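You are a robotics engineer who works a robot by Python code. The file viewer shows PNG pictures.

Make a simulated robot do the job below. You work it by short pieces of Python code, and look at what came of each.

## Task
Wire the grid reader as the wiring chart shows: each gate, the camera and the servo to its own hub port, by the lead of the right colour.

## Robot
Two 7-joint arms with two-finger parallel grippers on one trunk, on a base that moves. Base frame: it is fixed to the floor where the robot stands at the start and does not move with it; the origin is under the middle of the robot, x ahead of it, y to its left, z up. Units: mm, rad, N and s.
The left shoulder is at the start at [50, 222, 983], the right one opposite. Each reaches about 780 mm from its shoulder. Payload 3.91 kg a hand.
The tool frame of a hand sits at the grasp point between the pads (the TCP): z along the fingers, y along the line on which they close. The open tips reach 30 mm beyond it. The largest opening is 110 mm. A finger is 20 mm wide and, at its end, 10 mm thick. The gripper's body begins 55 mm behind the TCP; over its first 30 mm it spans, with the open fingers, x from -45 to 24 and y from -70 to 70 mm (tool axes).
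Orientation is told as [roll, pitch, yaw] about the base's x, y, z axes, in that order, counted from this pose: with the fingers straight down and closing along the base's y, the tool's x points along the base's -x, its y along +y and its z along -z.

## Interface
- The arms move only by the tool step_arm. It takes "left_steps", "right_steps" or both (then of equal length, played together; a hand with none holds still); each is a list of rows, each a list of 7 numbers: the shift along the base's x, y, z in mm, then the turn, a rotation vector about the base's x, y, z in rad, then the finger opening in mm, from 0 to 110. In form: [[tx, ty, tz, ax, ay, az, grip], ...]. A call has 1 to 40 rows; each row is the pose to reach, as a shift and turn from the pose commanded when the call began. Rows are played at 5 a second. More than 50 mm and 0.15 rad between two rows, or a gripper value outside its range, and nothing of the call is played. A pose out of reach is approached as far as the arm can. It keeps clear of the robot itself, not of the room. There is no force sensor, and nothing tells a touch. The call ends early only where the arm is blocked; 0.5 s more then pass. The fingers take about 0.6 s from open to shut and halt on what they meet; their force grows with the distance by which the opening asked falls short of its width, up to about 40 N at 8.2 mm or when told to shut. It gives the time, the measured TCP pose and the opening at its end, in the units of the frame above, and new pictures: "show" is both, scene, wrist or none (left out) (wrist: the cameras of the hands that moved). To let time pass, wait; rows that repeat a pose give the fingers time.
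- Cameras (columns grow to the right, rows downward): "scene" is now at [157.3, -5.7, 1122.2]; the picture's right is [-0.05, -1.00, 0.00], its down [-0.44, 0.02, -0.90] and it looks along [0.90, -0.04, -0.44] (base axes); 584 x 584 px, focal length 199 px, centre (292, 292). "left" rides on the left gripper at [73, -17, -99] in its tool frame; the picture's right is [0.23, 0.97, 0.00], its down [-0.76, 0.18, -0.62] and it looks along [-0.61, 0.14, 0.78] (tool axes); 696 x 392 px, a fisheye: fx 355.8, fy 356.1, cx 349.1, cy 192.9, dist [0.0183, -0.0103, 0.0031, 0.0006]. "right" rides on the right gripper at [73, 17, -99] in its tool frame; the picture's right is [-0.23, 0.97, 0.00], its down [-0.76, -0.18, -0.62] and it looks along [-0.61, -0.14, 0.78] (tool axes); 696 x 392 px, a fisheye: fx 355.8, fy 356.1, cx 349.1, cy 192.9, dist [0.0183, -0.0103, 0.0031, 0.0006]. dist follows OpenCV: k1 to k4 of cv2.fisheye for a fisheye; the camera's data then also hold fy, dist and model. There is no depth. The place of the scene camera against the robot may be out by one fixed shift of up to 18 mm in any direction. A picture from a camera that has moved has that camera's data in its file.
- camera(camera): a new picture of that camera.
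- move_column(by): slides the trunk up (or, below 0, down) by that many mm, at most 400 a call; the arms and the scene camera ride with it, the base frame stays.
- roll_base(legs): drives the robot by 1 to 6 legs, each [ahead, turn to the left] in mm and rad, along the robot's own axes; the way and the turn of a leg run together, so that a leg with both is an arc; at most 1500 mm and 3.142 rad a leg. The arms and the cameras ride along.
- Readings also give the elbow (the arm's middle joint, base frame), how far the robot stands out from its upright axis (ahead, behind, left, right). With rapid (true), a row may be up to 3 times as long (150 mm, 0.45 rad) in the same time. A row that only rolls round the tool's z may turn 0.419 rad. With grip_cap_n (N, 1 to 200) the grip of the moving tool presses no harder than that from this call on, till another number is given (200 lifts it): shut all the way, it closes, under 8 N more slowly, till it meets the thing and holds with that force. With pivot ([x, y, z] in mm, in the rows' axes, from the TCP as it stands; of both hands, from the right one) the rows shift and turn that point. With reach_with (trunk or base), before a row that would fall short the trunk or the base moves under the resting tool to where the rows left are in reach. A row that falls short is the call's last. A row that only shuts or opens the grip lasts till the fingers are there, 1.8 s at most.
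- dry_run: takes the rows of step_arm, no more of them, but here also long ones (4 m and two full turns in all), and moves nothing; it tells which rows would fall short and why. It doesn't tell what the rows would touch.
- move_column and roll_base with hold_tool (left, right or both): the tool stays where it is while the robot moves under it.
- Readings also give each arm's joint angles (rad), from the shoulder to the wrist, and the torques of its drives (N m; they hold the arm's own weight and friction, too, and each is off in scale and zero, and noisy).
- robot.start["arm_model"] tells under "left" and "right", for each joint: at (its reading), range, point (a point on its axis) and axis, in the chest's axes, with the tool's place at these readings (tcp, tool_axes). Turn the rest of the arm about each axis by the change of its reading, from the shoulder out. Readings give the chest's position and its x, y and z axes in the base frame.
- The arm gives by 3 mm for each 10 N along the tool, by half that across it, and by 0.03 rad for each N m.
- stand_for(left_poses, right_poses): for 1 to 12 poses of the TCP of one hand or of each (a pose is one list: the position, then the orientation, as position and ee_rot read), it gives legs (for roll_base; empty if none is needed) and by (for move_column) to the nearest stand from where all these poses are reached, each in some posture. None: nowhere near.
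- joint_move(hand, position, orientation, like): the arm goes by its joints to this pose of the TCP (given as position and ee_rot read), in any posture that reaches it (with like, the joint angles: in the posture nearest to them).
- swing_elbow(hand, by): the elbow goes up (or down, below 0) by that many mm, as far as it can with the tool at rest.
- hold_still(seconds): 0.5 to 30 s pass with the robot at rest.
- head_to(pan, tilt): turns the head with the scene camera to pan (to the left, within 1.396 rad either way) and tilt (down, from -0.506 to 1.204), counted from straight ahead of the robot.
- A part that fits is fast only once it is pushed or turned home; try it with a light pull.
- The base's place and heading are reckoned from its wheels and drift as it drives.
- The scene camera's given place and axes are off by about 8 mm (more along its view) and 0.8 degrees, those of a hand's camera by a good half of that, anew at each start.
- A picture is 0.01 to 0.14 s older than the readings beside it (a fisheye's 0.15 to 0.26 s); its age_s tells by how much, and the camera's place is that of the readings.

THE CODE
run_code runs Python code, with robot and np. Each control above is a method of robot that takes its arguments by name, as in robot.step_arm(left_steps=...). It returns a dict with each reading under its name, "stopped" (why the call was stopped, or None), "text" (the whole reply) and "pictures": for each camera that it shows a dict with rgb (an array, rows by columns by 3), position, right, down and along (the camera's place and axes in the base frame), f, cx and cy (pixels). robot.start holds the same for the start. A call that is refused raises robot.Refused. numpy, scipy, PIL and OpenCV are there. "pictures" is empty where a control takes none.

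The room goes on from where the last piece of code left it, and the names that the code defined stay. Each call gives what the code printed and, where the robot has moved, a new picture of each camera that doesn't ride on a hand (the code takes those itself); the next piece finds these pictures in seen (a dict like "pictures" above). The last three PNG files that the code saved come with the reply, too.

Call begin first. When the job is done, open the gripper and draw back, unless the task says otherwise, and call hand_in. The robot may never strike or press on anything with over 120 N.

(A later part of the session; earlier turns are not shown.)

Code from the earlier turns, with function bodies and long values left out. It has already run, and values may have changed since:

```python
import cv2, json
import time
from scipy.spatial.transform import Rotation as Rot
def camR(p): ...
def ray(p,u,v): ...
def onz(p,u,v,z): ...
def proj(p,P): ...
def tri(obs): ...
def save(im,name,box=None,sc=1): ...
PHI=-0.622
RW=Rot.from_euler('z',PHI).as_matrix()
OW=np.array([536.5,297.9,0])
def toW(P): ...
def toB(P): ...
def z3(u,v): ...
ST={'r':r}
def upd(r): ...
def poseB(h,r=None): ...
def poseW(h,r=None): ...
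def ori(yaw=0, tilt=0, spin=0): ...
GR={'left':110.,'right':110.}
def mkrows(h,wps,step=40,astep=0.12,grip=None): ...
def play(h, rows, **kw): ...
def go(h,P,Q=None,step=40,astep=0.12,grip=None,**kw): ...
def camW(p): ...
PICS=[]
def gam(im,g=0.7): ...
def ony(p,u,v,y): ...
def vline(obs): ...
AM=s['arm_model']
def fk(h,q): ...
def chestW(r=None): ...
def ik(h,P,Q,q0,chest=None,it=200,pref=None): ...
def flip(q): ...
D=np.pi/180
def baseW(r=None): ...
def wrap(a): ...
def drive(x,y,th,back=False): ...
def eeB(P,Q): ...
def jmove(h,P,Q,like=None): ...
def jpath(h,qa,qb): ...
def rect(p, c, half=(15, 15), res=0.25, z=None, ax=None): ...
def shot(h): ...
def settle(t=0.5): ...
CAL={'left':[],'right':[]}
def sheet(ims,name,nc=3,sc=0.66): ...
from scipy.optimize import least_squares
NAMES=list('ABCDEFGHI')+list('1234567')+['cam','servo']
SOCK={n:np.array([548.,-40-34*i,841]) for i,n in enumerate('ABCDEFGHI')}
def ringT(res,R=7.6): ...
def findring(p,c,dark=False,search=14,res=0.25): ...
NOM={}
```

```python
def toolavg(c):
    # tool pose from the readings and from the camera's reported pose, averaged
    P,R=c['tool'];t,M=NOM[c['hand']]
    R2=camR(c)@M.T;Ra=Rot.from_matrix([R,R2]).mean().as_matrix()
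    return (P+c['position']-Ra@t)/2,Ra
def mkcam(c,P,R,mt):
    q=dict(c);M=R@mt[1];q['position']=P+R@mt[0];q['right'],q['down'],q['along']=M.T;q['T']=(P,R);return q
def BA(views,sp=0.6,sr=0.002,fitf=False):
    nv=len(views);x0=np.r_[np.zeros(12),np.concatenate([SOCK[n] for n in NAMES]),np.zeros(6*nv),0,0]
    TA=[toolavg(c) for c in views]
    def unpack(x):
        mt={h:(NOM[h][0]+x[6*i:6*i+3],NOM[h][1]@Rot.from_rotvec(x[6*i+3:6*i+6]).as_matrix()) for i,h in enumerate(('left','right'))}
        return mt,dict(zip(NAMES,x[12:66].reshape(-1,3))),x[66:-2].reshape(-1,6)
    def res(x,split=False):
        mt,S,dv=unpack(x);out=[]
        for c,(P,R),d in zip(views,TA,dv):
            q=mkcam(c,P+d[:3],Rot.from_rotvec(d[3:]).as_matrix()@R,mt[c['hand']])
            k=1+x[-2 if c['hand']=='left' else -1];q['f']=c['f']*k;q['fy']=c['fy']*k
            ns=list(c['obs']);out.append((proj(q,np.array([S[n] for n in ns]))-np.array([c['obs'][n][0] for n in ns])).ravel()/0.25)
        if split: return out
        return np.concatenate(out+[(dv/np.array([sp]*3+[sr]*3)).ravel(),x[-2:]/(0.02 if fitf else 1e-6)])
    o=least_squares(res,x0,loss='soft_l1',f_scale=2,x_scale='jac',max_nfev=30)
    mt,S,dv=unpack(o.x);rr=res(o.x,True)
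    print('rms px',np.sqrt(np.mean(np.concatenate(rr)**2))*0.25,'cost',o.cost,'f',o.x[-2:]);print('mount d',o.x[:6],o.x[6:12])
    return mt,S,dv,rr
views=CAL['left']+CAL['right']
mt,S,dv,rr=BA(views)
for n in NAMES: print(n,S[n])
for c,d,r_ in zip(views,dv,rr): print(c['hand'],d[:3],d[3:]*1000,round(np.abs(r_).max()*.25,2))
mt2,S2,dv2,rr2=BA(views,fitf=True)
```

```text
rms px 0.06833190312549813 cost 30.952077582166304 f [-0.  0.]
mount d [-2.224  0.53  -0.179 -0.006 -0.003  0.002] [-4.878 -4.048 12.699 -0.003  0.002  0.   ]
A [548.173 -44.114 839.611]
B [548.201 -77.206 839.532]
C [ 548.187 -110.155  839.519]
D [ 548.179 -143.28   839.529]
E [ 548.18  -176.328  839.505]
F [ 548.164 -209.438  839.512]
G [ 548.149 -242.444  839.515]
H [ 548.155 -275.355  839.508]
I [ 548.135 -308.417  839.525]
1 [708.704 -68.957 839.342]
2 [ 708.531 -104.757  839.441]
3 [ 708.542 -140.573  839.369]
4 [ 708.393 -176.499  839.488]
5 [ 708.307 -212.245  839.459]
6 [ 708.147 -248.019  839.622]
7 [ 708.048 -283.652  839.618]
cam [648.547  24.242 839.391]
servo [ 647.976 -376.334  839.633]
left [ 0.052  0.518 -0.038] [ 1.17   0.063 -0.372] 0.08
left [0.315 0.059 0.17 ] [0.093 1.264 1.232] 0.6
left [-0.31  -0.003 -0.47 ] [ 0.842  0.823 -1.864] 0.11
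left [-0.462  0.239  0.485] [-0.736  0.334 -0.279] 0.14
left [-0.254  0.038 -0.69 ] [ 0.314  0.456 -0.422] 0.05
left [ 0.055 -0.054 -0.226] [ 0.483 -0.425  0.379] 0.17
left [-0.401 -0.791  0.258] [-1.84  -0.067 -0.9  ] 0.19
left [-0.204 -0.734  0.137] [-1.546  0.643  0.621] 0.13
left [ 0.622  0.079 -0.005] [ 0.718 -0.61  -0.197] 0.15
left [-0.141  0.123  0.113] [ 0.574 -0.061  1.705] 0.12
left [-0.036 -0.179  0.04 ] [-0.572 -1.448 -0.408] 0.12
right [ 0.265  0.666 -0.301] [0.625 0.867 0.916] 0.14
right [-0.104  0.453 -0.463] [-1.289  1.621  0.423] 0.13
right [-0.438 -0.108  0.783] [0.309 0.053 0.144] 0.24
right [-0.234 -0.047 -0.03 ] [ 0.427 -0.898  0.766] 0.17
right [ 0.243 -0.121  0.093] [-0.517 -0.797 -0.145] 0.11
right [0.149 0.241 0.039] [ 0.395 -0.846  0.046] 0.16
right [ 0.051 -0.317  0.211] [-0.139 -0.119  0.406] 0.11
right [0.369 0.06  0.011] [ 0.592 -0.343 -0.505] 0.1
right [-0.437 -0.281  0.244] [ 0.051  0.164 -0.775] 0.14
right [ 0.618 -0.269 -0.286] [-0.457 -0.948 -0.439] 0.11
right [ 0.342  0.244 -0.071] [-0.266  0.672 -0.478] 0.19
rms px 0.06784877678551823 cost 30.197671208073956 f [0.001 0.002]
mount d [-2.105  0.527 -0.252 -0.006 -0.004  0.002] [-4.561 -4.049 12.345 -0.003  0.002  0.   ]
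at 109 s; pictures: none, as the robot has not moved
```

```python
MT=mt;SOCK={n:v.copy() for n,v in S.items()}
for n in SOCK: SOCK[n][2]=839.5
import pickle;pickle.dump((MT,SOCK,NOM),open('cal.pkl','wb'))
_shot=shot
def shot(h):
    c=_shot(h)
    if h=='scene': return c
    q=mkcam(c,*toolavg(c),MT[h]);PICS[-1]=q;return q
def loc(c,search=6,sp=0.5,sr=0.0015,thr=0.62,verbose=True,skip=()):
    # refine a picture's pose by the socket rings; returns the refined camera
    o={}
    for n in NAMES:
        if n in skip: continue
        f=findring(c,SOCK[n],n=='cam',search)
        if f and f[1]>thr: o[n]=f
    if len(o)<2:
        if verbose: print('loc: only',list(o))
        return c
    P,R=c['T'];X=np.array([SOCK[n] for n in o]);U=np.array([f[0] for f in o.values()])
    def mk(d): return mkcam(c,P+d[:3],Rot.from_rotvec(d[3:]).as_matrix()@R,MT[c['hand']])
    def res(d): return np.r_[(proj(mk(d),X)-U).ravel()/0.15,d[:3]/sp,d[3:]/sr]
    z=least_squares(res,np.zeros(6),loss='soft_l1',f_scale=2,x_scale=[1,1,1,.003,.003,.003])
    q=mk(z.x);q['d']=z.x;q['n']=len(o)
    if verbose: print('loc',c['hand'],''.join(n[0] for n in o),z.x[:3],z.x[3:]*1000,'max px',np.abs(res(z.x)[:-6]).max()*.15)
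    return q
go('left',[450,-120,960],ori(0,0))
RV=[]
for P,hd,tl in [([410,-125,880],0,0),([400,-120,870],90,-0.6)]:
    if hd==90: go('left',[440,-120,950],ori(0,0)); 
    go('left',P if hd==0 else [410,-140,880],ori(0 if hd==0 else -90*D,0 if hd==0 else -0.5));settle();RV.append(loc(shot('left')))
save(gam(RV[0]),'a.png',sc=2);save(gam(RV[1]),'b.png',sc=2)
```

```text
loc: only []
loc left ABCD34c [-0.22   0.58  -0.864] [0.87  1.695 1.17 ] max px 0.1597529620881062
at 117 s; pictures: scene, a.png, b.png
```

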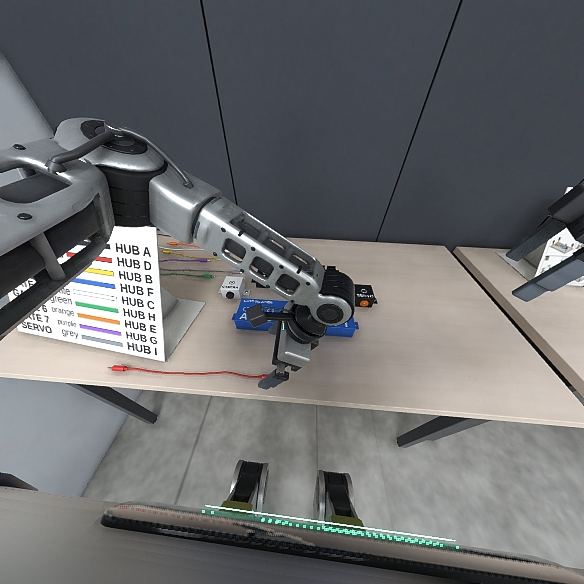

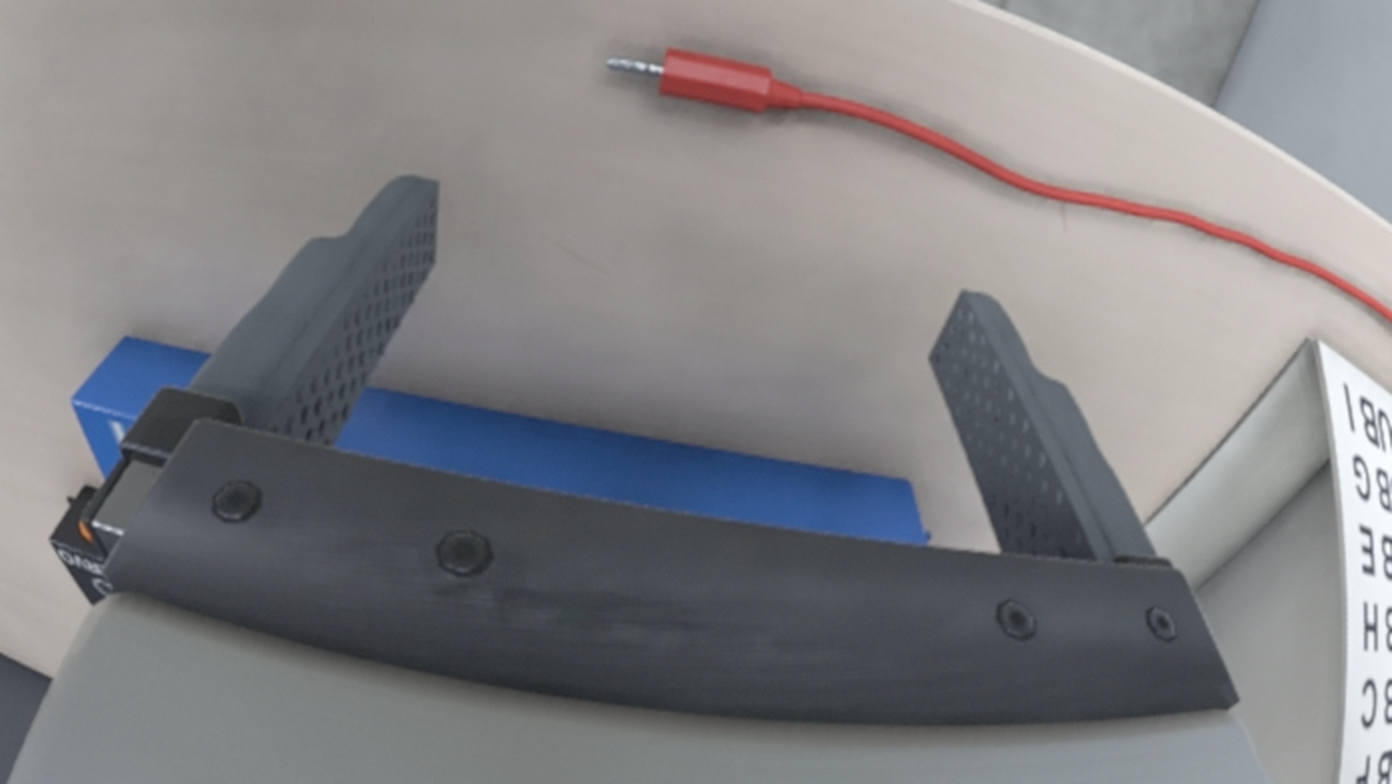

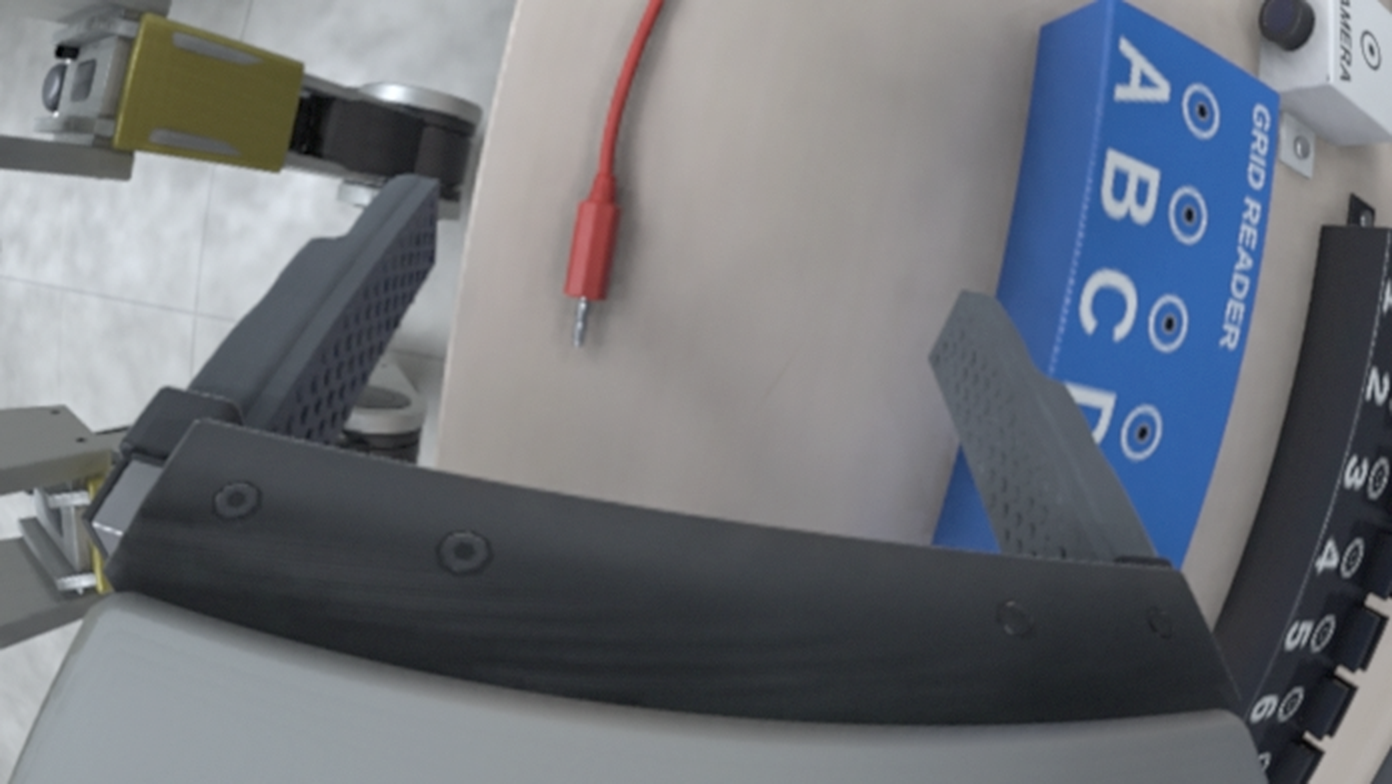

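```python
def recal(c): return mkcam(c,*toolavg(c),MT[c['hand']])
h2=lambda u,v:((u+.5)/2-.5,(v+.5)/2-.5)
a,b=RV
tip=tri([(a,*h2(606,63)),(b,*h2(578,348))]);print('tip',tip)
print('front',tri([(a,*h2(664,72)),(b,*h2(585,298))]))
print('tail',tri([(a,*h2(802,100)),(b,*h2(606,174))]))
print('scratch',tri([(a,*h2(583,258)),(b,*h2(773,380))]))
print('hub FL bottom',tri([(a,*h2(908,480)),(b,*h2(1041,28))]))
print('edge',onz(b,*h2(520,0),801),onz(b,*h2(440,450),801))
z=tip[0][2]
save(np.hstack([rect(b,tip[0]+[0,25,0],(15,35),0.1),rect(a,tip[0]+[0,25,0],(15,35),0.1)]),'a.png')
# fingertips in tool frame
def toolcam(c): return mkcam(c,np.zeros(3),np.eye(3),MT[c['hand']])
tl_=toolcam(a)
for uv,y in [((438,182),-55),((436,262),-55),((963,291),55),((930,357),55)]: print(ony(tl_,*h2(*uv),y))
tr_=toolcam(recal(CAL['right'][0]))
for uv,y in [((428,310),-55),((466,382),-55),((995,194),55),((996,283),55)]: print(ony(tr_,*h2(*uv),y))
```

```text
tip (array([ 385.829, -153.677,  807.889]), [array([-0.3,  0. ]), array([-0. , -0.3])])
front (array([ 385.271, -139.755,  808.171]), [array([-0.6,  0. ]), array([-0. , -0.5])])
tail (array([ 384.43 , -105.779,  807.938]), [array([-0.6,  0. ]), array([-0.1, -0.5])])
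scratch (array([ 440.772, -151.931,  808.014]), [array([-1.7,  0.2]), array([-0.1, -1.6])])
hub FL bottom (array([508.496, -23.386, 801.602]), [array([0.3, 0. ]), array([0. , 0.3])])
edge [349.366 -59.342 801.   ] [ 349.989 -191.804  801.   ]
[ 10.633 -55.     26.961]
[ -8.076 -55.     27.647]
[10.435 55.    27.083]
[-7.735 55.    27.214]
[ 10.952 -55.     27.853]
[ -7.967 -55.     28.183]
[10.905 55.    28.153]
[-8.161 55.    27.884]
at 117 s; pictures: a.png
```

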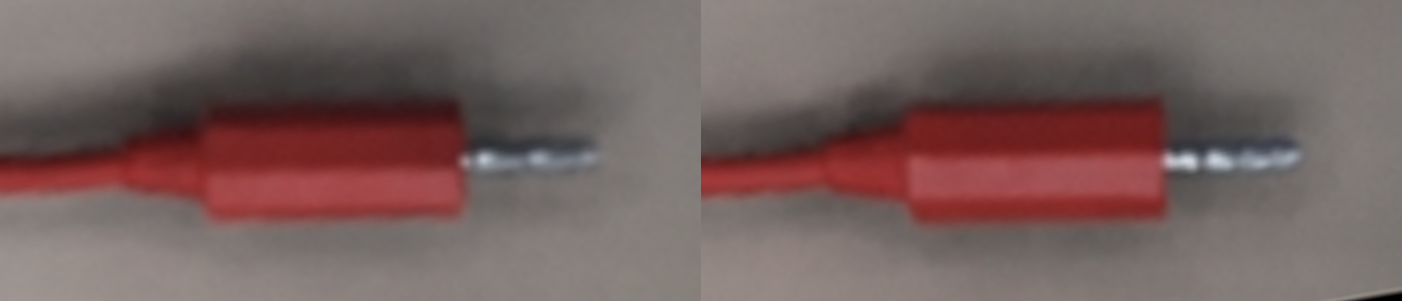

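```python
from scipy.ndimage import map_coordinates,gaussian_filter
from scipy.optimize import minimize
ZT=801.8;ZP=807.4
def unit(v): v=np.asarray(v,float);return v/np.linalg.norm(v)
def plug_edges(cam,tip,d,smax=40,pin=True):
    v=unit(tip-20*d-cam['position']);n=unit(np.cross(d,v));m=np.cross(d,n);e=np.cross(v,n);e=e*np.sign(e@d)
    if m@e<0: m=-m
    Ps=[];Ns=[];Ws=[];r=5.75
    for s_ in np.arange(15.5,smax-1,1.5):
        for sg in(1,-1): Ps.append(tip-s_*d+sg*r*n);Ns.append(sg*n);Ws.append(1)
    for ph in(.35,.6,.85,1.1):
        for sg in(1,-1):
            Ps.append(tip-14*d+r*(sg*np.cos(ph)*n+np.sin(ph)*m));Ns.append(e);Ws.append(1.5)
            if smax>=40 and ph<.9: Ps.append(tip-40*d+r*(sg*np.cos(ph)*n-np.sin(ph)*m));Ns.append(-e);Ws.append(1.)
    if pin:
        for s_ in np.arange(2,11,1.5):
            for sg in(1,-1): Ps.append(tip-s_*d+sg*1.75*n);Ns.append(sg*n);Ws.append(0.7)
        Ps.append(tip);Ns.append(e);Ws.append(1.5)
    return np.array(Ps),np.array(Ns),np.array(Ws)
def prep(cam,sig):
    k=('sm',sig)
    if k not in cam:
        lab=cv2.cvtColor(cam['rgb'].astype(np.float32)/255,cv2.COLOR_RGB2Lab);lab[...,1:]*=1.5
        cam[k]=gaussian_filter(lab,(sig,sig,0))
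    return cam[k]
def samp(im,uv):
    uv=uv.astype(np.float32);return np.stack([map_coordinates(im[...,i],[uv[:,1],uv[:,0]],order=1,mode='nearest') for i in range(3)],1)
def pscore(cam,tip,d,sig=0.5,w=0.6,**kw):
    P,N,W=plug_edges(cam,tip,d,**kw);im=prep(cam,sig)
    g=samp(im,proj(cam,np.vstack([P+w*N,P-w*N])));g=np.linalg.norm(g[:len(P)]-g[len(P):],axis=1)
    return (W*np.sqrt(g+1)).sum()/W.sum()
def hd2(a): return np.array([np.cos(a),np.sin(a),0])
def fit_table(cam,c,yaw,rad=8,dy=0.3,z=None):
    # c: guess of the body's centre (X,Y); yaw: heading of the pin
    z=z or ZP
    f=lambda x,**k:-pscore(cam,np.r_[x[:2],z]+27*hd2(x[2]/30),hd2(x[2]/30),**k)
    cand=sorted([(f(x,sig=1.2,w=1.5),x) for x in [(c[0]+i,c[1]+j,(yaw+k)*30) for i in np.arange(-rad,rad+.1,2) for j in np.arange(-rad,rad+.1,2) for k in np.arange(-dy,dy+.01,.15)]])[:5]
    best=min([minimize(f,np.array(x),method='Nelder-Mead',options=dict(initial_simplex=np.array(x)+np.vstack([np.zeros(3),np.eye(3)]),xatol=.03,fatol=1e-3)) for _,x in cand],key=lambda o:o.fun)
    x=best.x;d=hd2(x[2]/30);tip=np.r_[x[:2],z]+27*d
    print('plug centre',x[:2],'yaw deg',round(x[2]/30/D,1),'score',round(-best.fun,2));return tip,d
def crop(cam,P,half=45,sc=6,marks=(),plugs=(),g=0.7,up=None):
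    uv=proj(cam,P);a=0
    if up is not None:
        t=proj(cam,np.array(P)+up)-uv;a=np.arctan2(t[0],-t[1])
    Rm=np.array([[np.cos(a),np.sin(a)],[-np.sin(a),np.cos(a)]])*sc;t=np.array([half*sc]*2)-Rm@uv
    im=cv2.warpAffine(gam(cam,g),np.c_[Rm,t],(int(2*half*sc),)*2,flags=cv2.INTER_CUBIC)
    def dot(X,col,r=1):
        for u in np.atleast_2d(proj(cam,X)): cv2.circle(im,tuple(int(round(k)) for k in Rm@u+t),r,col,-1)
    for tp in plugs: dot(plug_edges(cam,*tp[:2],**(tp[2] if len(tp)>2 else {}))[0],(0,255,255))
    for m in marks: dot(np.array(m),(255,0,255),2)
    return im
t0=time.time()
pa=fit_table(RV[0],[385,-127],-90*D);pb=fit_table(RV[1],[385,-127],-90*D);print(time.time()-t0,pa,pb)
save(np.hstack([crop(RV[0],pa[0]-22*pa[1],60,4,plugs=[pa]),crop(RV[1],pb[0]-22*pb[1],60,4,plugs=[pb])]),'a.png')
```

```text
plug centre [ 384.727 -127.235] yaw deg -87.7 score 5.33
plug centre [ 384.716 -126.77 ] yaw deg -87.9 score 4.73
2.337693929672241 (array([ 385.832, -154.213,  807.4  ]), array([ 0.041, -0.999,  0.   ])) (array([ 385.686, -153.752,  807.4  ]), array([ 0.036, -0.999,  0.   ]))
at 117 s; pictures: a.png
```

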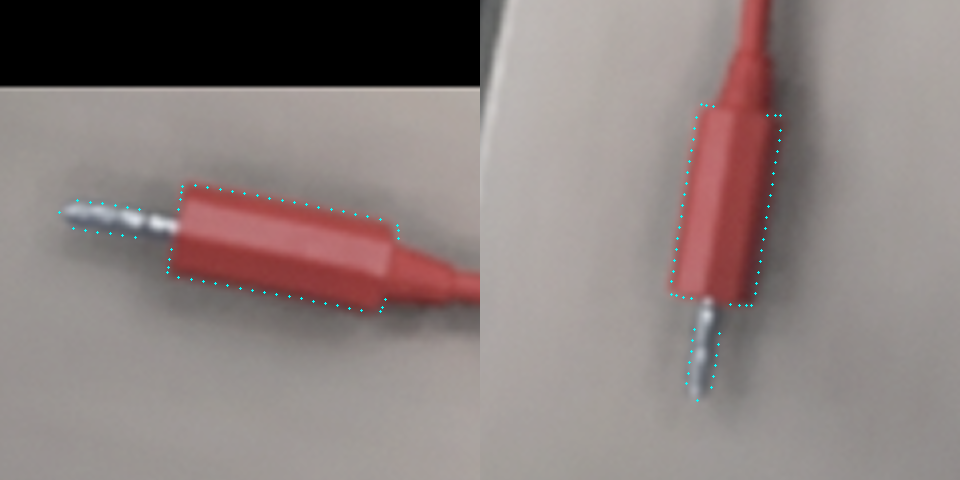

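```python
def rel(h,dP,rv=(0,0,0),grip=None,n=None,step=40,pivot=None,hold=0,**kw):
    g=GR[h] if grip is None else grip;dP=np.array(dP,float);rv=np.array(rv,float)
    n=n or int(max(1,np.ceil(np.linalg.norm(dP)/step),np.ceil(np.linalg.norm(rv)/0.12)))
    rows=[list(RW@dP*i/n)+list(RW@rv*i/n)+[g] for i in range(1,n+1)];rows+=[rows[-1]]*hold
    if pivot is not None: kw['pivot']=[float(x) for x in RW@np.array(pivot)]
    return play(h,rows,**kw)
def grip(h,g,**kw): return rel(h,[0,0,0],grip=g,**kw)
CORN=np.array([-10.,0,30])
def pickpose(tip,d,clear=0.5,s_=32,tilt=45*D):
    Q=ori(np.arctan2(d[1],d[0]),tilt,np.pi);C=tip-s_*d;C[2]=ZT+clear
    return C-Q@CORN,Q
def parkL():
    P,Q=poseW('left')
    if P[2]<1000: go('left',[P[0],P[1],1000])
    return go('left',[350,170,1130],ori(-40*D,0.2))
parkL()
Pp,Qp=pickpose(*pb)
go('right',[430,-300,980],ori(90*D,0),grip=40)
go('right',Pp+[0,0,50],Qp);settle()
c=loc(shot('right'));pr=fit_table(c,[385,-127],-88*D,rad=4,dy=.15)
save(gam(c),'a.png',sc=1.5);print(ST['r']['text'])
```

```text
off by [-2.154  2.147  0.4  ] []
off by [ 1.158 -1.791 -2.4  ] []
off by [  4.574 -23.865  12.216] ['right hand out of reach, approached as far as the arm can: row 7 (row 7: joint 2, 6 at its end (1 is at the shoulder); short by 26.0 mm and 0.087 rad)']
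loc right CDEFGH2 [-0.364  1.08   1.054] [-1.596 -0.036  0.876] max px 0.0822348367438508
plug centre [ 385.008 -126.914] yaw deg -88.0 score 4.4
time: 125.3
left_position: [920.1, 229.9, 1127.4]
left_ee_rot: [-0.005, -0.197, -1.315]
left_finger_gap: 110.2
left_joint angles: [2.318, 1.73, -1.6, 2.246, 1.986, -1.984, -0.019]
left_joint torques: [3.18, -7.15, 3.84, -1.95, -0.01, 0.22, -0.08]
left_elbow: [832.2, 482.0, 1142.1]
right_position: [775.7, -35.7, 892.9]
right_ee_rot: [-0.003, 0.694, 0.978]
right_finger_gap: 40.0
right_joint angles: [1.414, -0.41, -1.859, 1.272, 1.56, -2.005, 0.099]
right_joint torques: [11.64, -1.12, 5.67, 0.62, -0.04, -0.59, -0.06]
right_elbow: [692.0, -168.7, 1114.1]
trunk travel left (down, up): [-405.0, 77.0]
robot x, y, heading: [493.8, 88.4, -0.643]
stands out: [369.0, 293.0, 580.0, 293.0]
chest position: [495.6, 86.8, 1161.7]
chest axes: [[0.8011, -0.5985, 0.0], [0.5985, 0.8011, 0.0], [0.0, 0.0, 1.0]]
head pan, tilt: [0.098, 0.799]
at 125 s; pictures: scene, a.png
```

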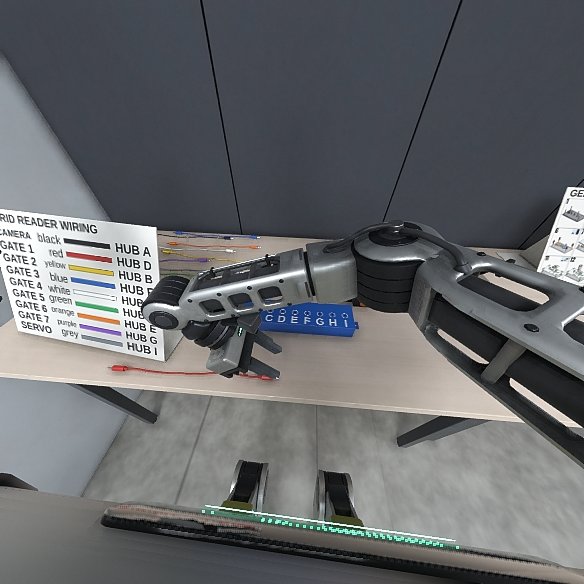

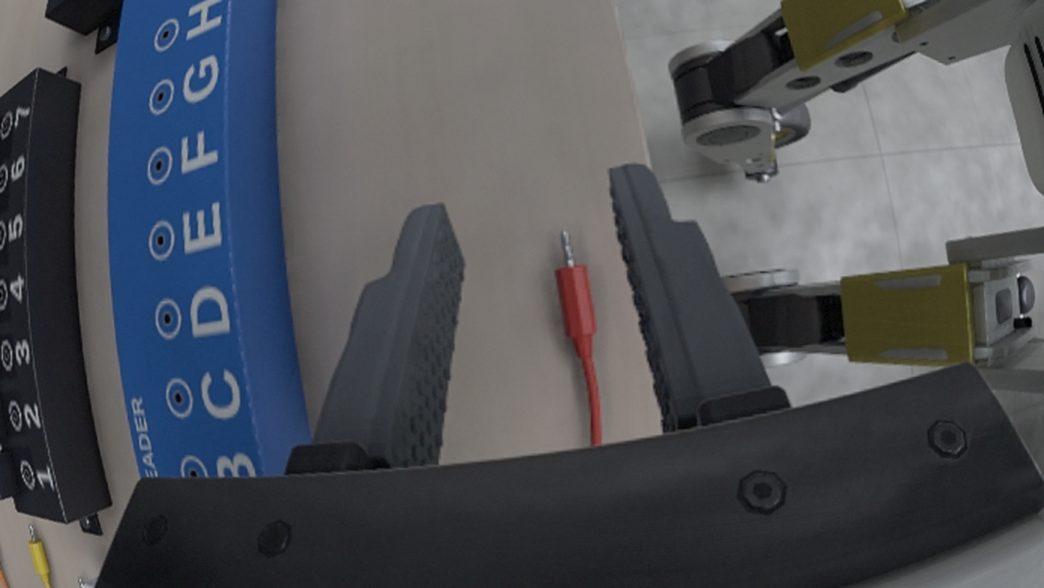

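```python
def precise(h,P,Q,n=1,**kw):
    go(h,P,Q,**kw)
    for i in range(n):
        settle(); Pm,Qm=poseW(h)
        rel(h,np.array(P)-Pm,Rot.from_matrix(Q@Qm.T).as_rotvec())
    settle()
tip,d=pr;Qv=ori(np.arctan2(d[1],d[0]),0.0,np.pi);Pv=tip-27*d;Pv[2]=ZT+31.5
go('right',Pv+[0,0,40],Qv,grip=30);settle()
c=loc(shot('right'));pr=fit_table(c,[385,-127],-88*D,rad=4,dy=.15)
go('right',Pv,Qv,step=15);settle();print(poseW('right')[0],Pv)
c1=loc(shot('right'))
r=grip('right',0,hold=1);print(r['right_finger_gap'])
rel('right',[0,0,25],step=15);settle();c2=shot('right')
save(np.hstack([gam(c1)[:260,150:600],gam(c2)[:260,150:600]]),'a.png',sc=1.5)
```

```text
off by [0.944 2.367 1.8  ] []
loc right ABCDE [-0.596 -0.322  0.266] [-0.935 -0.212  0.531] max px 0.06947926396318849
plug centre [ 384.818 -127.604] yaw deg -87.6 score 4.55
[ 384.469 -127.455  834.1  ] [ 385.008 -126.914  833.3  ]
loc right CD [-0.867 -0.041  0.017] [-0.094 -0.059  0.415] max px 0.22669604869008708
11.0
at 131 s; pictures: scene, a.png
```

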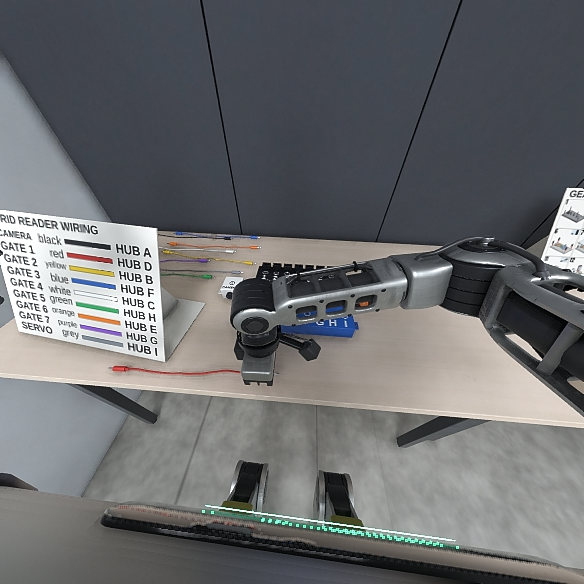

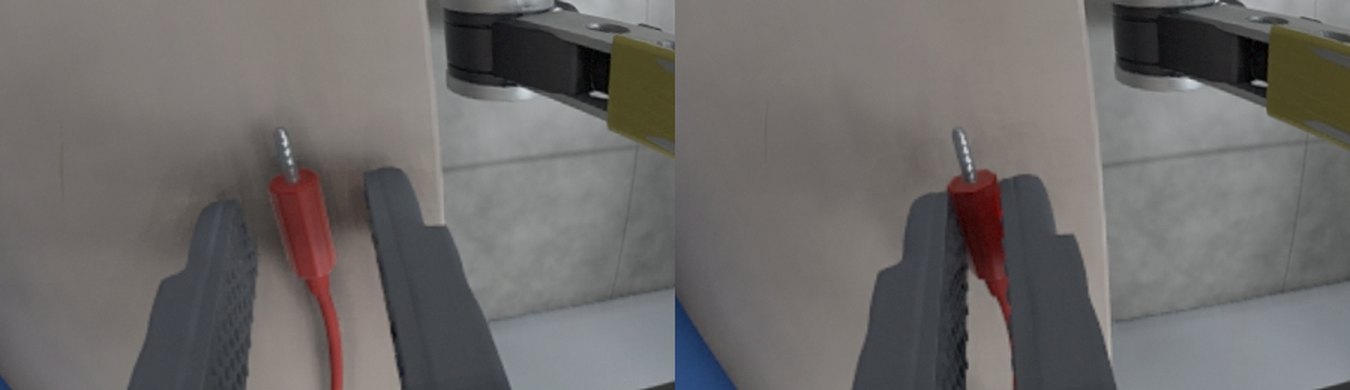

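```python
go('right',[450,-330,860],ori(-90*D,0,np.pi),step=25)
go('right',[445,-330,950],ori(-90*D,0.6,np.pi),step=25);settle()
r=upd(robot.head_to(pan=0.0,tilt=0.8))
c=shot('scene');save(gam(c,.9),'a.png',(92,200,492,440),3.4)
```

```text
at 136 s; pictures: scene, a.png
```

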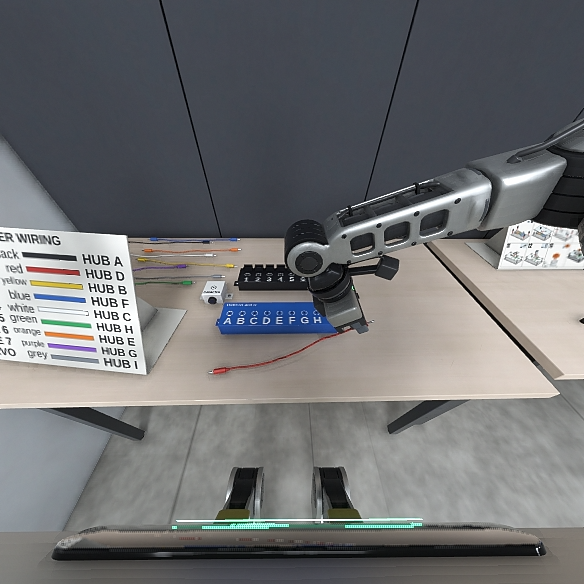

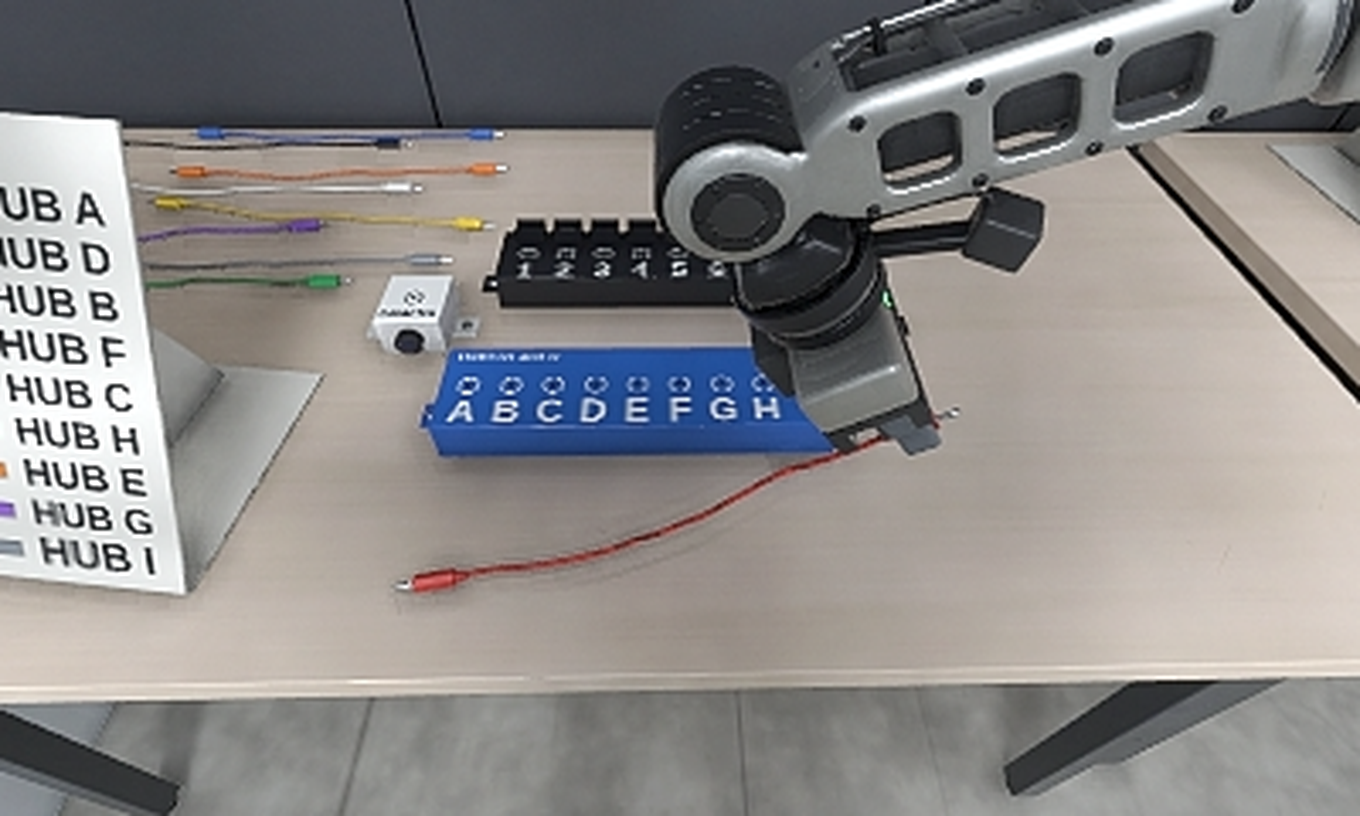

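```python
go('right',[430,-365,860],ori(-90*D,0,np.pi),step=25)
go('right',[430,-368,834.5],ori(-90*D,0,np.pi),step=12)
grip('right',30)
rel('right',[0,0,60],step=25)
def chest_at(x,y,th,z): return np.array([x,y,z]),Rot.from_euler('z',th).as_matrix()
def ikbest(h,P,Q,ch,q0=None):
    rg=np.array(AM[h]['range']);best=None
    for j1 in (1.0,1.5,2.0):
      for j3 in (-2.1,-1.6,-1.1):
        q,e1,e2,el=ik(h,P,Q,[j1,0.5,j3,1.8,1.6,-1.5,0.3] if q0 is None else [j1,q0[1],j3,*q0[3:]],ch,it=80)
        m=np.min(np.minimum(q-rg[:,0],rg[:,1]-q))-e1/20-e2*5
        if best is None or m>best[0]: best=(m,q,el)
    return best
def inspose(sock,hd,dz=0):
    Q=ori(hd,45*D);return np.array(sock)+[0,0,18+dz]-Q@(CORN+5*unit([1,0,-1])),Q
ch=chest_at(120,-200,0.17,1120)
T=[('left','LP',*pickpose(np.array([430,10,ZP]),hd2(90*D))),('left','LP2',*pickpose(np.array([430,-60,ZP]),hd2(90*D))),('right','RP',*pickpose(np.array([430,-380,ZP]),hd2(-90*D))),('right','RP2',*pickpose(np.array([430,-450,ZP]),hd2(-90*D)))]
for dz in (0,170):
    T+=[('left',n+str(dz),*inspose(SOCK[n],0,dz)) for n in 'AEI']+[('right',n+'_'+str(dz),*inspose(SOCK[n],90*D,dz)) for n in ('cam','1','4','7','servo')]
for h,n,P,Q in T:
    m,q,el=ikbest(h,P,Q,ch);print(h,n,np.round(P),round(m,2),np.round(q,2),np.round(el))
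```

```text
left LP [430. -36. 831.] 0.33 [ 1.7  -0.03 -2.24  1.82  1.59 -1.67  0.06] [ 428.   54. 1147.]
left LP2 [ 430. -106.  831.] 0.2 [ 1.59 -0.18 -2.11  1.64  1.61 -1.81  0.07] [ 429.    7. 1114.]
right RP [ 430. -334.  831.] 0.28 [ 1.7   0.22 -2.28  2.03  1.66 -1.64  0.33] [ 504. -412. 1146.]
right RP2 [ 430. -404.  831.] 0.26 [ 1.65  0.52 -2.28  2.18  1.45 -1.74  0.29] [ 492. -499. 1128.]
left A0 [525. -44. 872.] 0.28 [ 1.45  0.64 -1.9   2.24  0.43 -1.33  1.69] [ 347.  231. 1084.]
left E0 [ 525. -176.  872.] 0.51 [ 1.5   0.13 -1.92  2.01  0.58 -1.49  1.9 ] [ 420.   97. 1093.]
left I0 [ 525. -308.  872.] 0.16 [ 1.04 -0.24 -1.56  1.59  0.26 -1.71  1.51] [388. -21. 976.]
right cam_0 [649.   1. 872.] 0.51 [ 1.34  0.11 -1.57  0.99  1.9  -0.77 -0.75] [ 495. -373. 1052.]
right 1_0 [709. -92. 872.] 0.66 [ 1.34  0.26 -1.53  0.88  2.08 -0.91 -1.05] [ 498. -417. 1054.]
right 4_0 [ 708. -200.  872.] 0.94 [ 1.2   0.54 -1.27  1.1   1.92 -1.06 -1.08] [ 475. -503. 1029.]
right 7_0 [ 708. -307.  872.] 0.82 [ 1.12  0.75 -1.16  1.14  1.97 -1.19 -1.24] [ 447. -562. 1028.]
right servo_0 [ 648. -400.  872.] 0.77 [ 0.88  1.05 -0.94  1.41  2.   -1.24 -1.29] [ 379. -636. 1026.]
left A170 [ 525.  -44. 1042.] 0.21 [ 1.9   0.69 -1.68  2.31  1.04 -1.4   1.53] [ 329.  237. 1197.]
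left E170 [ 525. -176. 1042.] 0.45 [ 1.94  0.18 -1.67  2.07  1.1  -1.5   1.78] [ 399.  108. 1226.]
left I170 [ 525. -308. 1042.] 0.14 [ 1.84 -0.26 -1.57  1.65  1.05 -1.62  1.74] [ 416.  -21. 1195.]
right cam_170 [ 649.    1. 1042.] 0.54 [ 1.65  0.14 -1.5   1.07  1.99 -0.99 -0.56] [ 503. -380. 1144.]
right 1_170 [ 709.  -92. 1042.] 0.69 [ 1.64  0.29 -1.5   0.96  2.13 -1.11 -0.83] [ 504. -427. 1143.]
right 4_170 [ 708. -200. 1042.] 0.77 [ 1.56  0.58 -1.35  1.17  2.06 -1.23 -0.87] [ 487. -512. 1122.]
right 7_170 [ 708. -307. 1042.] 0.68 [ 1.58  0.81 -1.38  1.2   2.17 -1.33 -1.04] [ 457. -574. 1125.]
right servo_170 [ 648. -400. 1042.] 0.6 [ 1.6   1.16 -1.42  1.47  2.26 -1.37 -1.1 ] [ 387. -648. 1127.]
at 141 s; pictures: scene
```

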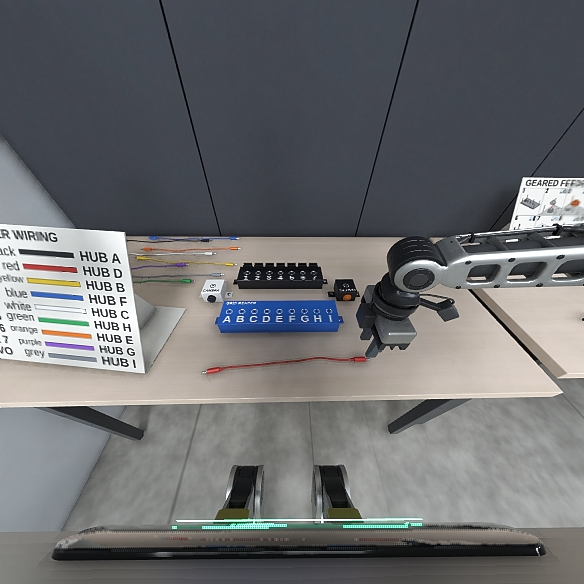

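```python
settle();c=loc(shot('right'));pr=fit_table(c,[430,-368],-90*D,rad=6,dy=.3)
save(crop(c,pr[0]-22*pr[1],60,3,plugs=[pr]),'a.png')
tip,d=pr;Qv=ori(np.arctan2(d[1],d[0]),0.0,np.pi);Pv=tip-27*d;Pv[2]=ZT+31.5
go('right',Pv+[0,0,25],Qv);go('right',Pv,Qv,step=15)
r=grip('right',0,hold=1);print(r['right_finger_gap'])
rel('right',[0,0,15],step=15)
go('right',[385,-480,848],ori(-90*D,0,np.pi),step=25)
go('right',[385,-715,848],ori(-90*D,0,np.pi),step=25)
go('right',[385,-718,834.5],step=12);grip('right',30);rel('right',[0,0,60],step=25)
go('right',[380,-560,1120],ori(45*D,0.1))
```

```text
loc right HI7s [-0.653  0.284  0.421] [-0.212 -0.675  0.854] max px 0.0708292730271296
plug centre [ 427.887 -367.821] yaw deg -89.3 score 4.48
off by [-0.329 -3.377 -1.4  ] []
11.1
off by [-1.308  0.209  4.1  ] []
at 153 s; pictures: scene, a.png
```

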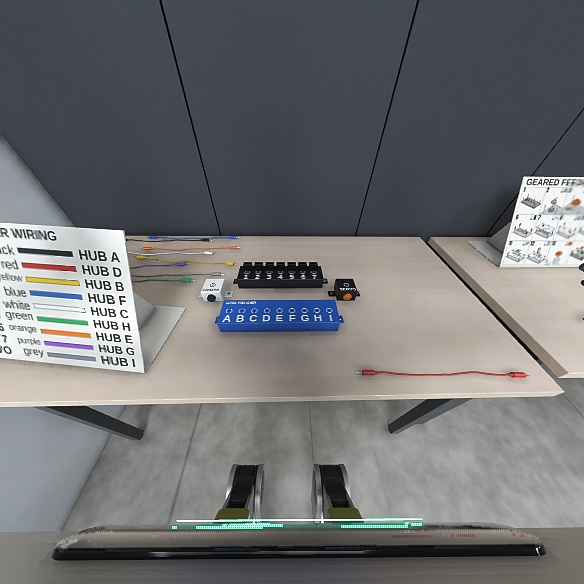

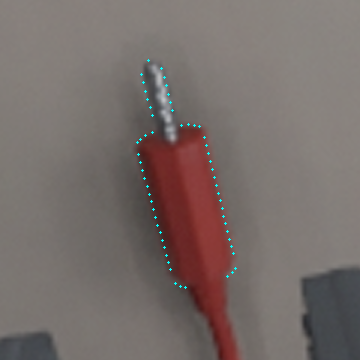

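```python
go('left',[380,70,1170],ori(30*D,0.1))
r=upd(robot.roll_base(legs=[[0,-65*D+0.02],[110,0]]));print(baseW(),r['stopped'])
r=upd(robot.head_to(pan=1.0,tilt=0.7))
print(poseW('left')[0],toW(r['left_elbow']),poseW('right')[0],r['stands out'])
```

```text
[ 139.297 -297.444   -1.105] None
[ 511.793 -431.883 1170.6  ] [ 647.088 -202.859 1246.   ] [ -48.839 -722.217 1123.7  ] [349.0, 293.0, 554.0, 581.0]
at 161 s; pictures: scene
```

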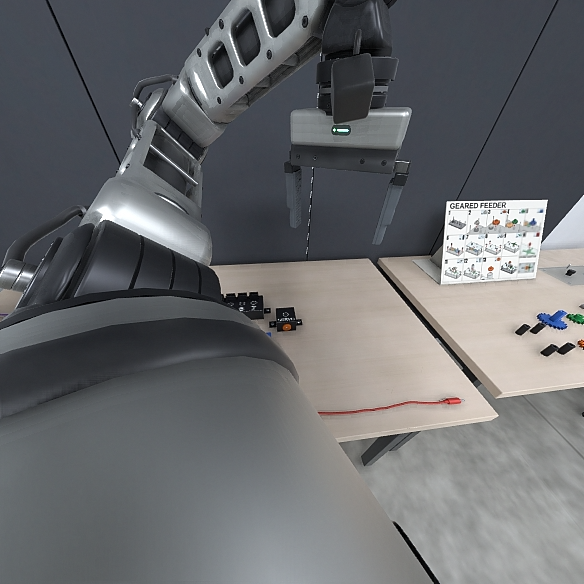

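```python
def reloc(cs,search=14):
    # planar correction of the table frame from pictures taken in the present frame
    global OW,RW,PHI
    A=[];B=[]
    for c in cs:
        for n in NAMES:
            f=findring(c,SOCK[n],n=='cam',search)
            if f and f[1]>0.7: A.append(f[2][:2]);B.append(SOCK[n][:2])
    A=np.array(A);B=np.array(B);m=B.mean(0)
    def res(x):
        R=Rot.from_euler('z',x[2]/300).as_matrix()[:2,:2];return ((B-m)@R.T+m+x[:2]-A).ravel()
    x=least_squares(res,np.r_[np.median(A-B,0),0],loss='cauchy',f_scale=0.7).x
    R=Rot.from_euler('z',x[2]/300).as_matrix();m3=np.r_[m,0]
    OW=OW+RW@(m3+np.r_[x[:2],0]-R@m3);RW=RW@R;PHI+=x[2]/300
    e=np.abs(res(x)).reshape(-1,2).max(1)
    print('reloc n',len(A),'shift',x[:2],'rot mrad',round(x[2]/.3,1),'median err',np.median(e).round(2),'outliers',(e>2).sum(),'base',baseW())
def elb(h='left'): return np.round(toW(ST['r'][h+'_elbow']))
go('left',[640,-300,1020],ori(40*D,0));settle();ca=shot('left');print(elb())
go('left',[680,-170,1000],ori(90*D,-0.2));settle();cb=shot('left');print(elb())
reloc([ca,cb])
go('left',[780,-60,1010],ori(90*D,0));settle();cc=loc(shot('left'));print(elb(),ST['r']['left_joint angles'])
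save(gam(cc),'a.png',sc=2)
```

```text
[ 570.  -31. 1138.]
[ 454.   38. 1116.]
reloc n 24 shift [-0.265  1.813] rot mrad 2.9 median err 0.22 outliers 0 base [ 141.472 -293.352   -1.112]
off by [ 2.461 -2.306  2.6  ] []
loc left 12 [0.268 0.436 0.083] [ 0.562 -0.349 -0.492] max px 0.09587149627219561
[ 508.   20. 1154.] [1.588, 2.238, -1.414, 1.477, 1.543, -1.737, 1.92]
at 168 s; pictures: scene, a.png
```

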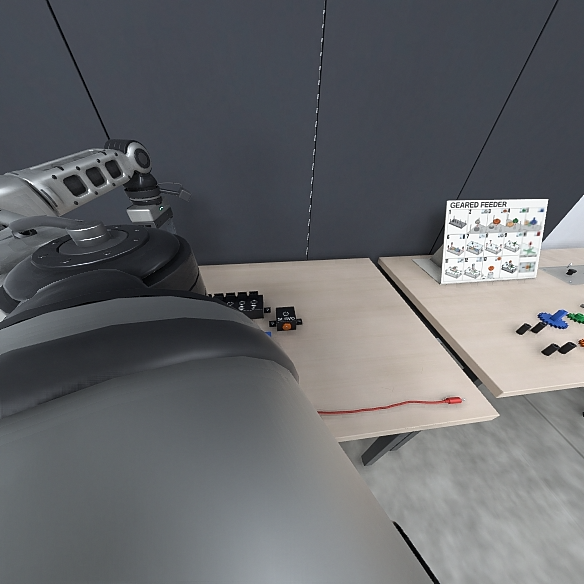

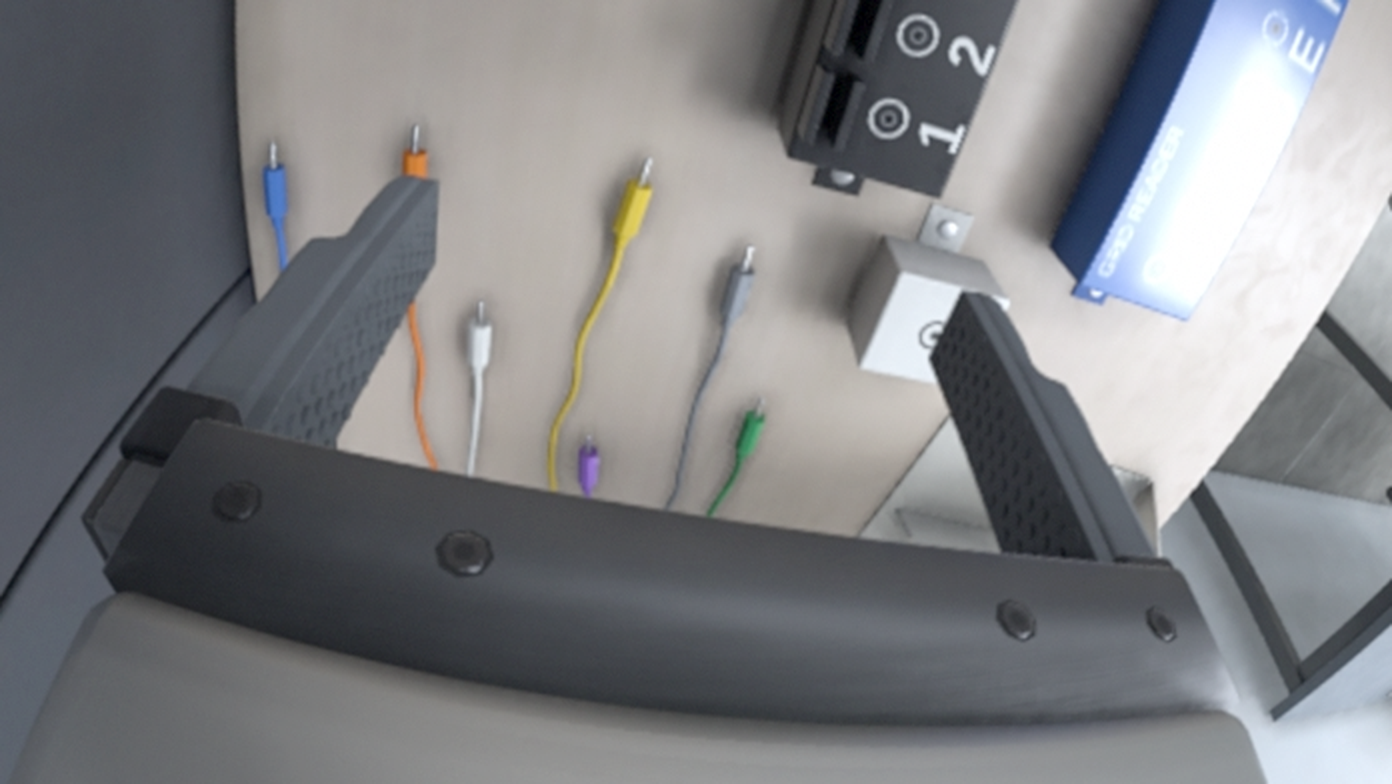

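```python
PL={}
for k,uv in dict(blue=(275,192),orange=(415,175),white=(481,345),yellow=(634,209),purple=(590,467),grey=(739,293),green=(751,434)).items():
    PL[k]=onz(cc,*h2(*uv),ZP);print(k,PL[k])
print('wall',onz(cc,*h2(237,10),ZT),onz(cc,*h2(240,180),ZT),onz(cc,*h2(256,300),ZT))
print('chart base corner',onz(cc,*h2(948,418),ZT))
CH=np.array([[417,124,802],[467,555,802],[612,517,1078],[557,100,1078]],float)
uu,vv=np.meshgrid(np.linspace(0,1,25),np.linspace(0,1,20))
CHP=((1-uu)*(1-vv))[...,None]*CH[0]+(uu*(1-vv))[...,None]*CH[1]+(uu*vv)[...,None]*CH[2]+((1-uu)*vv)[...,None]*CH[3];CHP=CHP.reshape(-1,3)
def armpts(h,q=None):
    c,Rc=chestW();p,R,pts,_=fk(h,ST['r'][h+'_joint angles'] if q is None else q);pts=pts@Rc.T+c;p=Rc@p+c;R=Rc@R
    L=lambda a,b,r,n=8:[np.r_[a+(b-a)*t,r] for t in np.linspace(0,1,n)]
    sg=-1 if h=='left' else 1
    return np.array(L(pts[1],pts[3],55)+L(pts[3],pts[5],50)+L(pts[5],p-100*R[:,2],48,3)+L(p+R@[-10,-45,-75],p+R@[-10,45,-75],36,4)+L(p+R@[80,17*sg,-110],p+R@[50,17*sg,-120],30,2)+L(p-50*R[:,2],p+20*R[:,2],15,3))
def clear(h,q=None):
    A=armpts(h,q);d=np.linalg.norm(A[:,None,:3]-CHP[None],axis=2).min(1)-A[:,3]
    return round(d.min()),round((1000-A[:,0]-A[:,3]).min())
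print(clear('left'))
r=upd(robot.move_column(by=40))
r=upd(robot.swing_elbow(hand='left',by=150));print(elb(),r['left_joint angles'],clear('left'),poseW('left')[0],r['text'].split('\n')[:2])
```

```text
blue [983.257  31.409 807.4  ]
orange [904.53  11.46 807.4 ]
white [865.942 104.4   807.4  ]
yellow [798.318   9.58  807.4  ]
purple [795.732 181.793 807.4  ]
grey [739.32   42.932 807.4  ]
green [708.092 132.849 807.4  ]
wall [1005.872  -60.933  801.8  ] [1008.733   30.024  801.8  ] [1007.785  106.012  801.8  ]
chart base corner [593.537  99.244 801.8  ]
(67, 137)
[ 513.  -25. 1339.] [0.754, 2.328, -1.414, 1.48, 2.187, -1.189, 1.759] (204, 138) [ 782.287  -62.061 1050.9  ] ['time: 171.4', 'left_position: [1137.0, -206.2, 1050.9]']
at 171 s; pictures: scene
```

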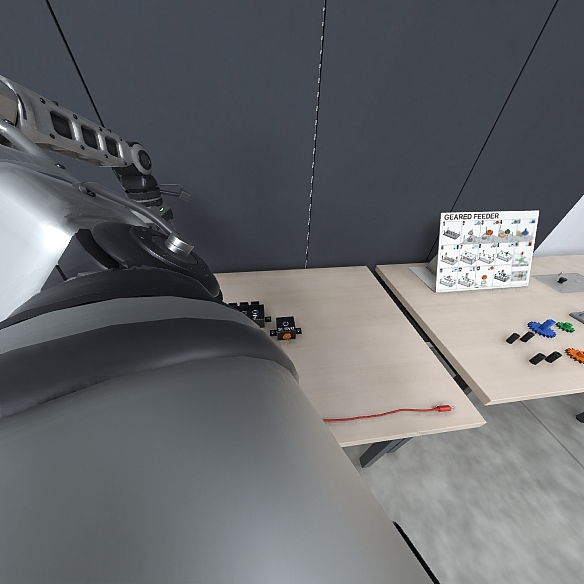

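```python
def sgo(h,P,Q=None,seg=70,minc=20,**kw):
    P0,Q0=poseW(h);Q=Q0 if Q is None else Q;P=np.array(P,float);rv=Rot.from_matrix(Q@Q0.T).as_rotvec()
    n=int(max(1,np.ceil(np.linalg.norm(P-P0)/seg),np.ceil(np.linalg.norm(rv)/0.35)))
    for i in range(1,n+1):
        Pi=P0+(P-P0)*i/n;Qi=Rot.from_rotvec(rv*i/n).as_matrix()@Q0
        q,e1,e2,_=ik(h,Pi,Qi,ST['r'][h+'_joint angles']);cl=clear(h,q)
        if cl[0]<minc or cl[1]<5: raise Exception('clearance %s at %s'%(cl,Pi))
        r=play(h,mkrows(h,[(Pi,Qi)],**kw))
        if r['stopped'] or 'out of reach' in r['text']: raise Exception('short: '+str([l for l in r['text'].split('\n') if 'reach' in l])+str(r['stopped'])+str(poseW(h)[0]))
    return r
def vpose(tip,d,tilt=0,clear_=1.5):
    # upright grasp, camera on the pin's side; tilt leans the fingers toward the cable
    Q=ori(np.arctan2(-d[1],-d[0]),tilt,0);C=tip-27*d
    C[2]=ZT+clear_+10*abs(np.sin(tilt));return C-30*Q[:,2],Q
def look_plug(h,c0,yaw,rad=6,dy=.3,name='a.png'):
    settle();c=loc(shot(h));p=fit_table(c,c0[:2],yaw,rad,dy);return p,c
def vpick(h,p,tilt=0,op=26):
    P,Q=vpose(*p,tilt)
    go(h,P+[0,0,14],Q,grip=op,step=20);settle();Pm,Qm=poseW(h)
    rel(h,P-Pm,Rot.from_matrix(Q@Qm.T).as_rotvec(),n=2,hold=1)
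    r=grip(h,0,hold=1);print('gap',r[h+'_finger_gap'],'err',poseW(h)[0]-P,clear(h))
    rel(h,[0,0,15],n=2)
def hover(h,c0,yaw,tilt=0,dz=45,op=30):
    d=hd2(yaw);P,Q=vpose(np.array([c0[0],c0[1],ZP])+27*d,d,tilt)
    if poseW(h)[0][2]>P[2]+130: sgo(h,P+[0,0,130],Q,grip=op)
    sgo(h,P+[0,0,dz],Q,grip=op)
hover('left',PL['yellow'],-90*D)
p,c=look_plug('left',PL['yellow'],-90*D)
vpick('left',p);c2=shot('left')
save(np.hstack([crop(c,p[0]-22*p[1],60,3,plugs=[p]),crop(c2,c2['T'][0]+25*c2['T'][1][:,2],60,3)]),'a.png')
```

```text
loc: only ['cam']
plug centre [798.544   8.94 ] yaw deg -95.7 score 5.4
gap 10.9 err [-0.412 -0.527  0.7  ] (120, 119)
at 180 s; pictures: scene, a.png
```

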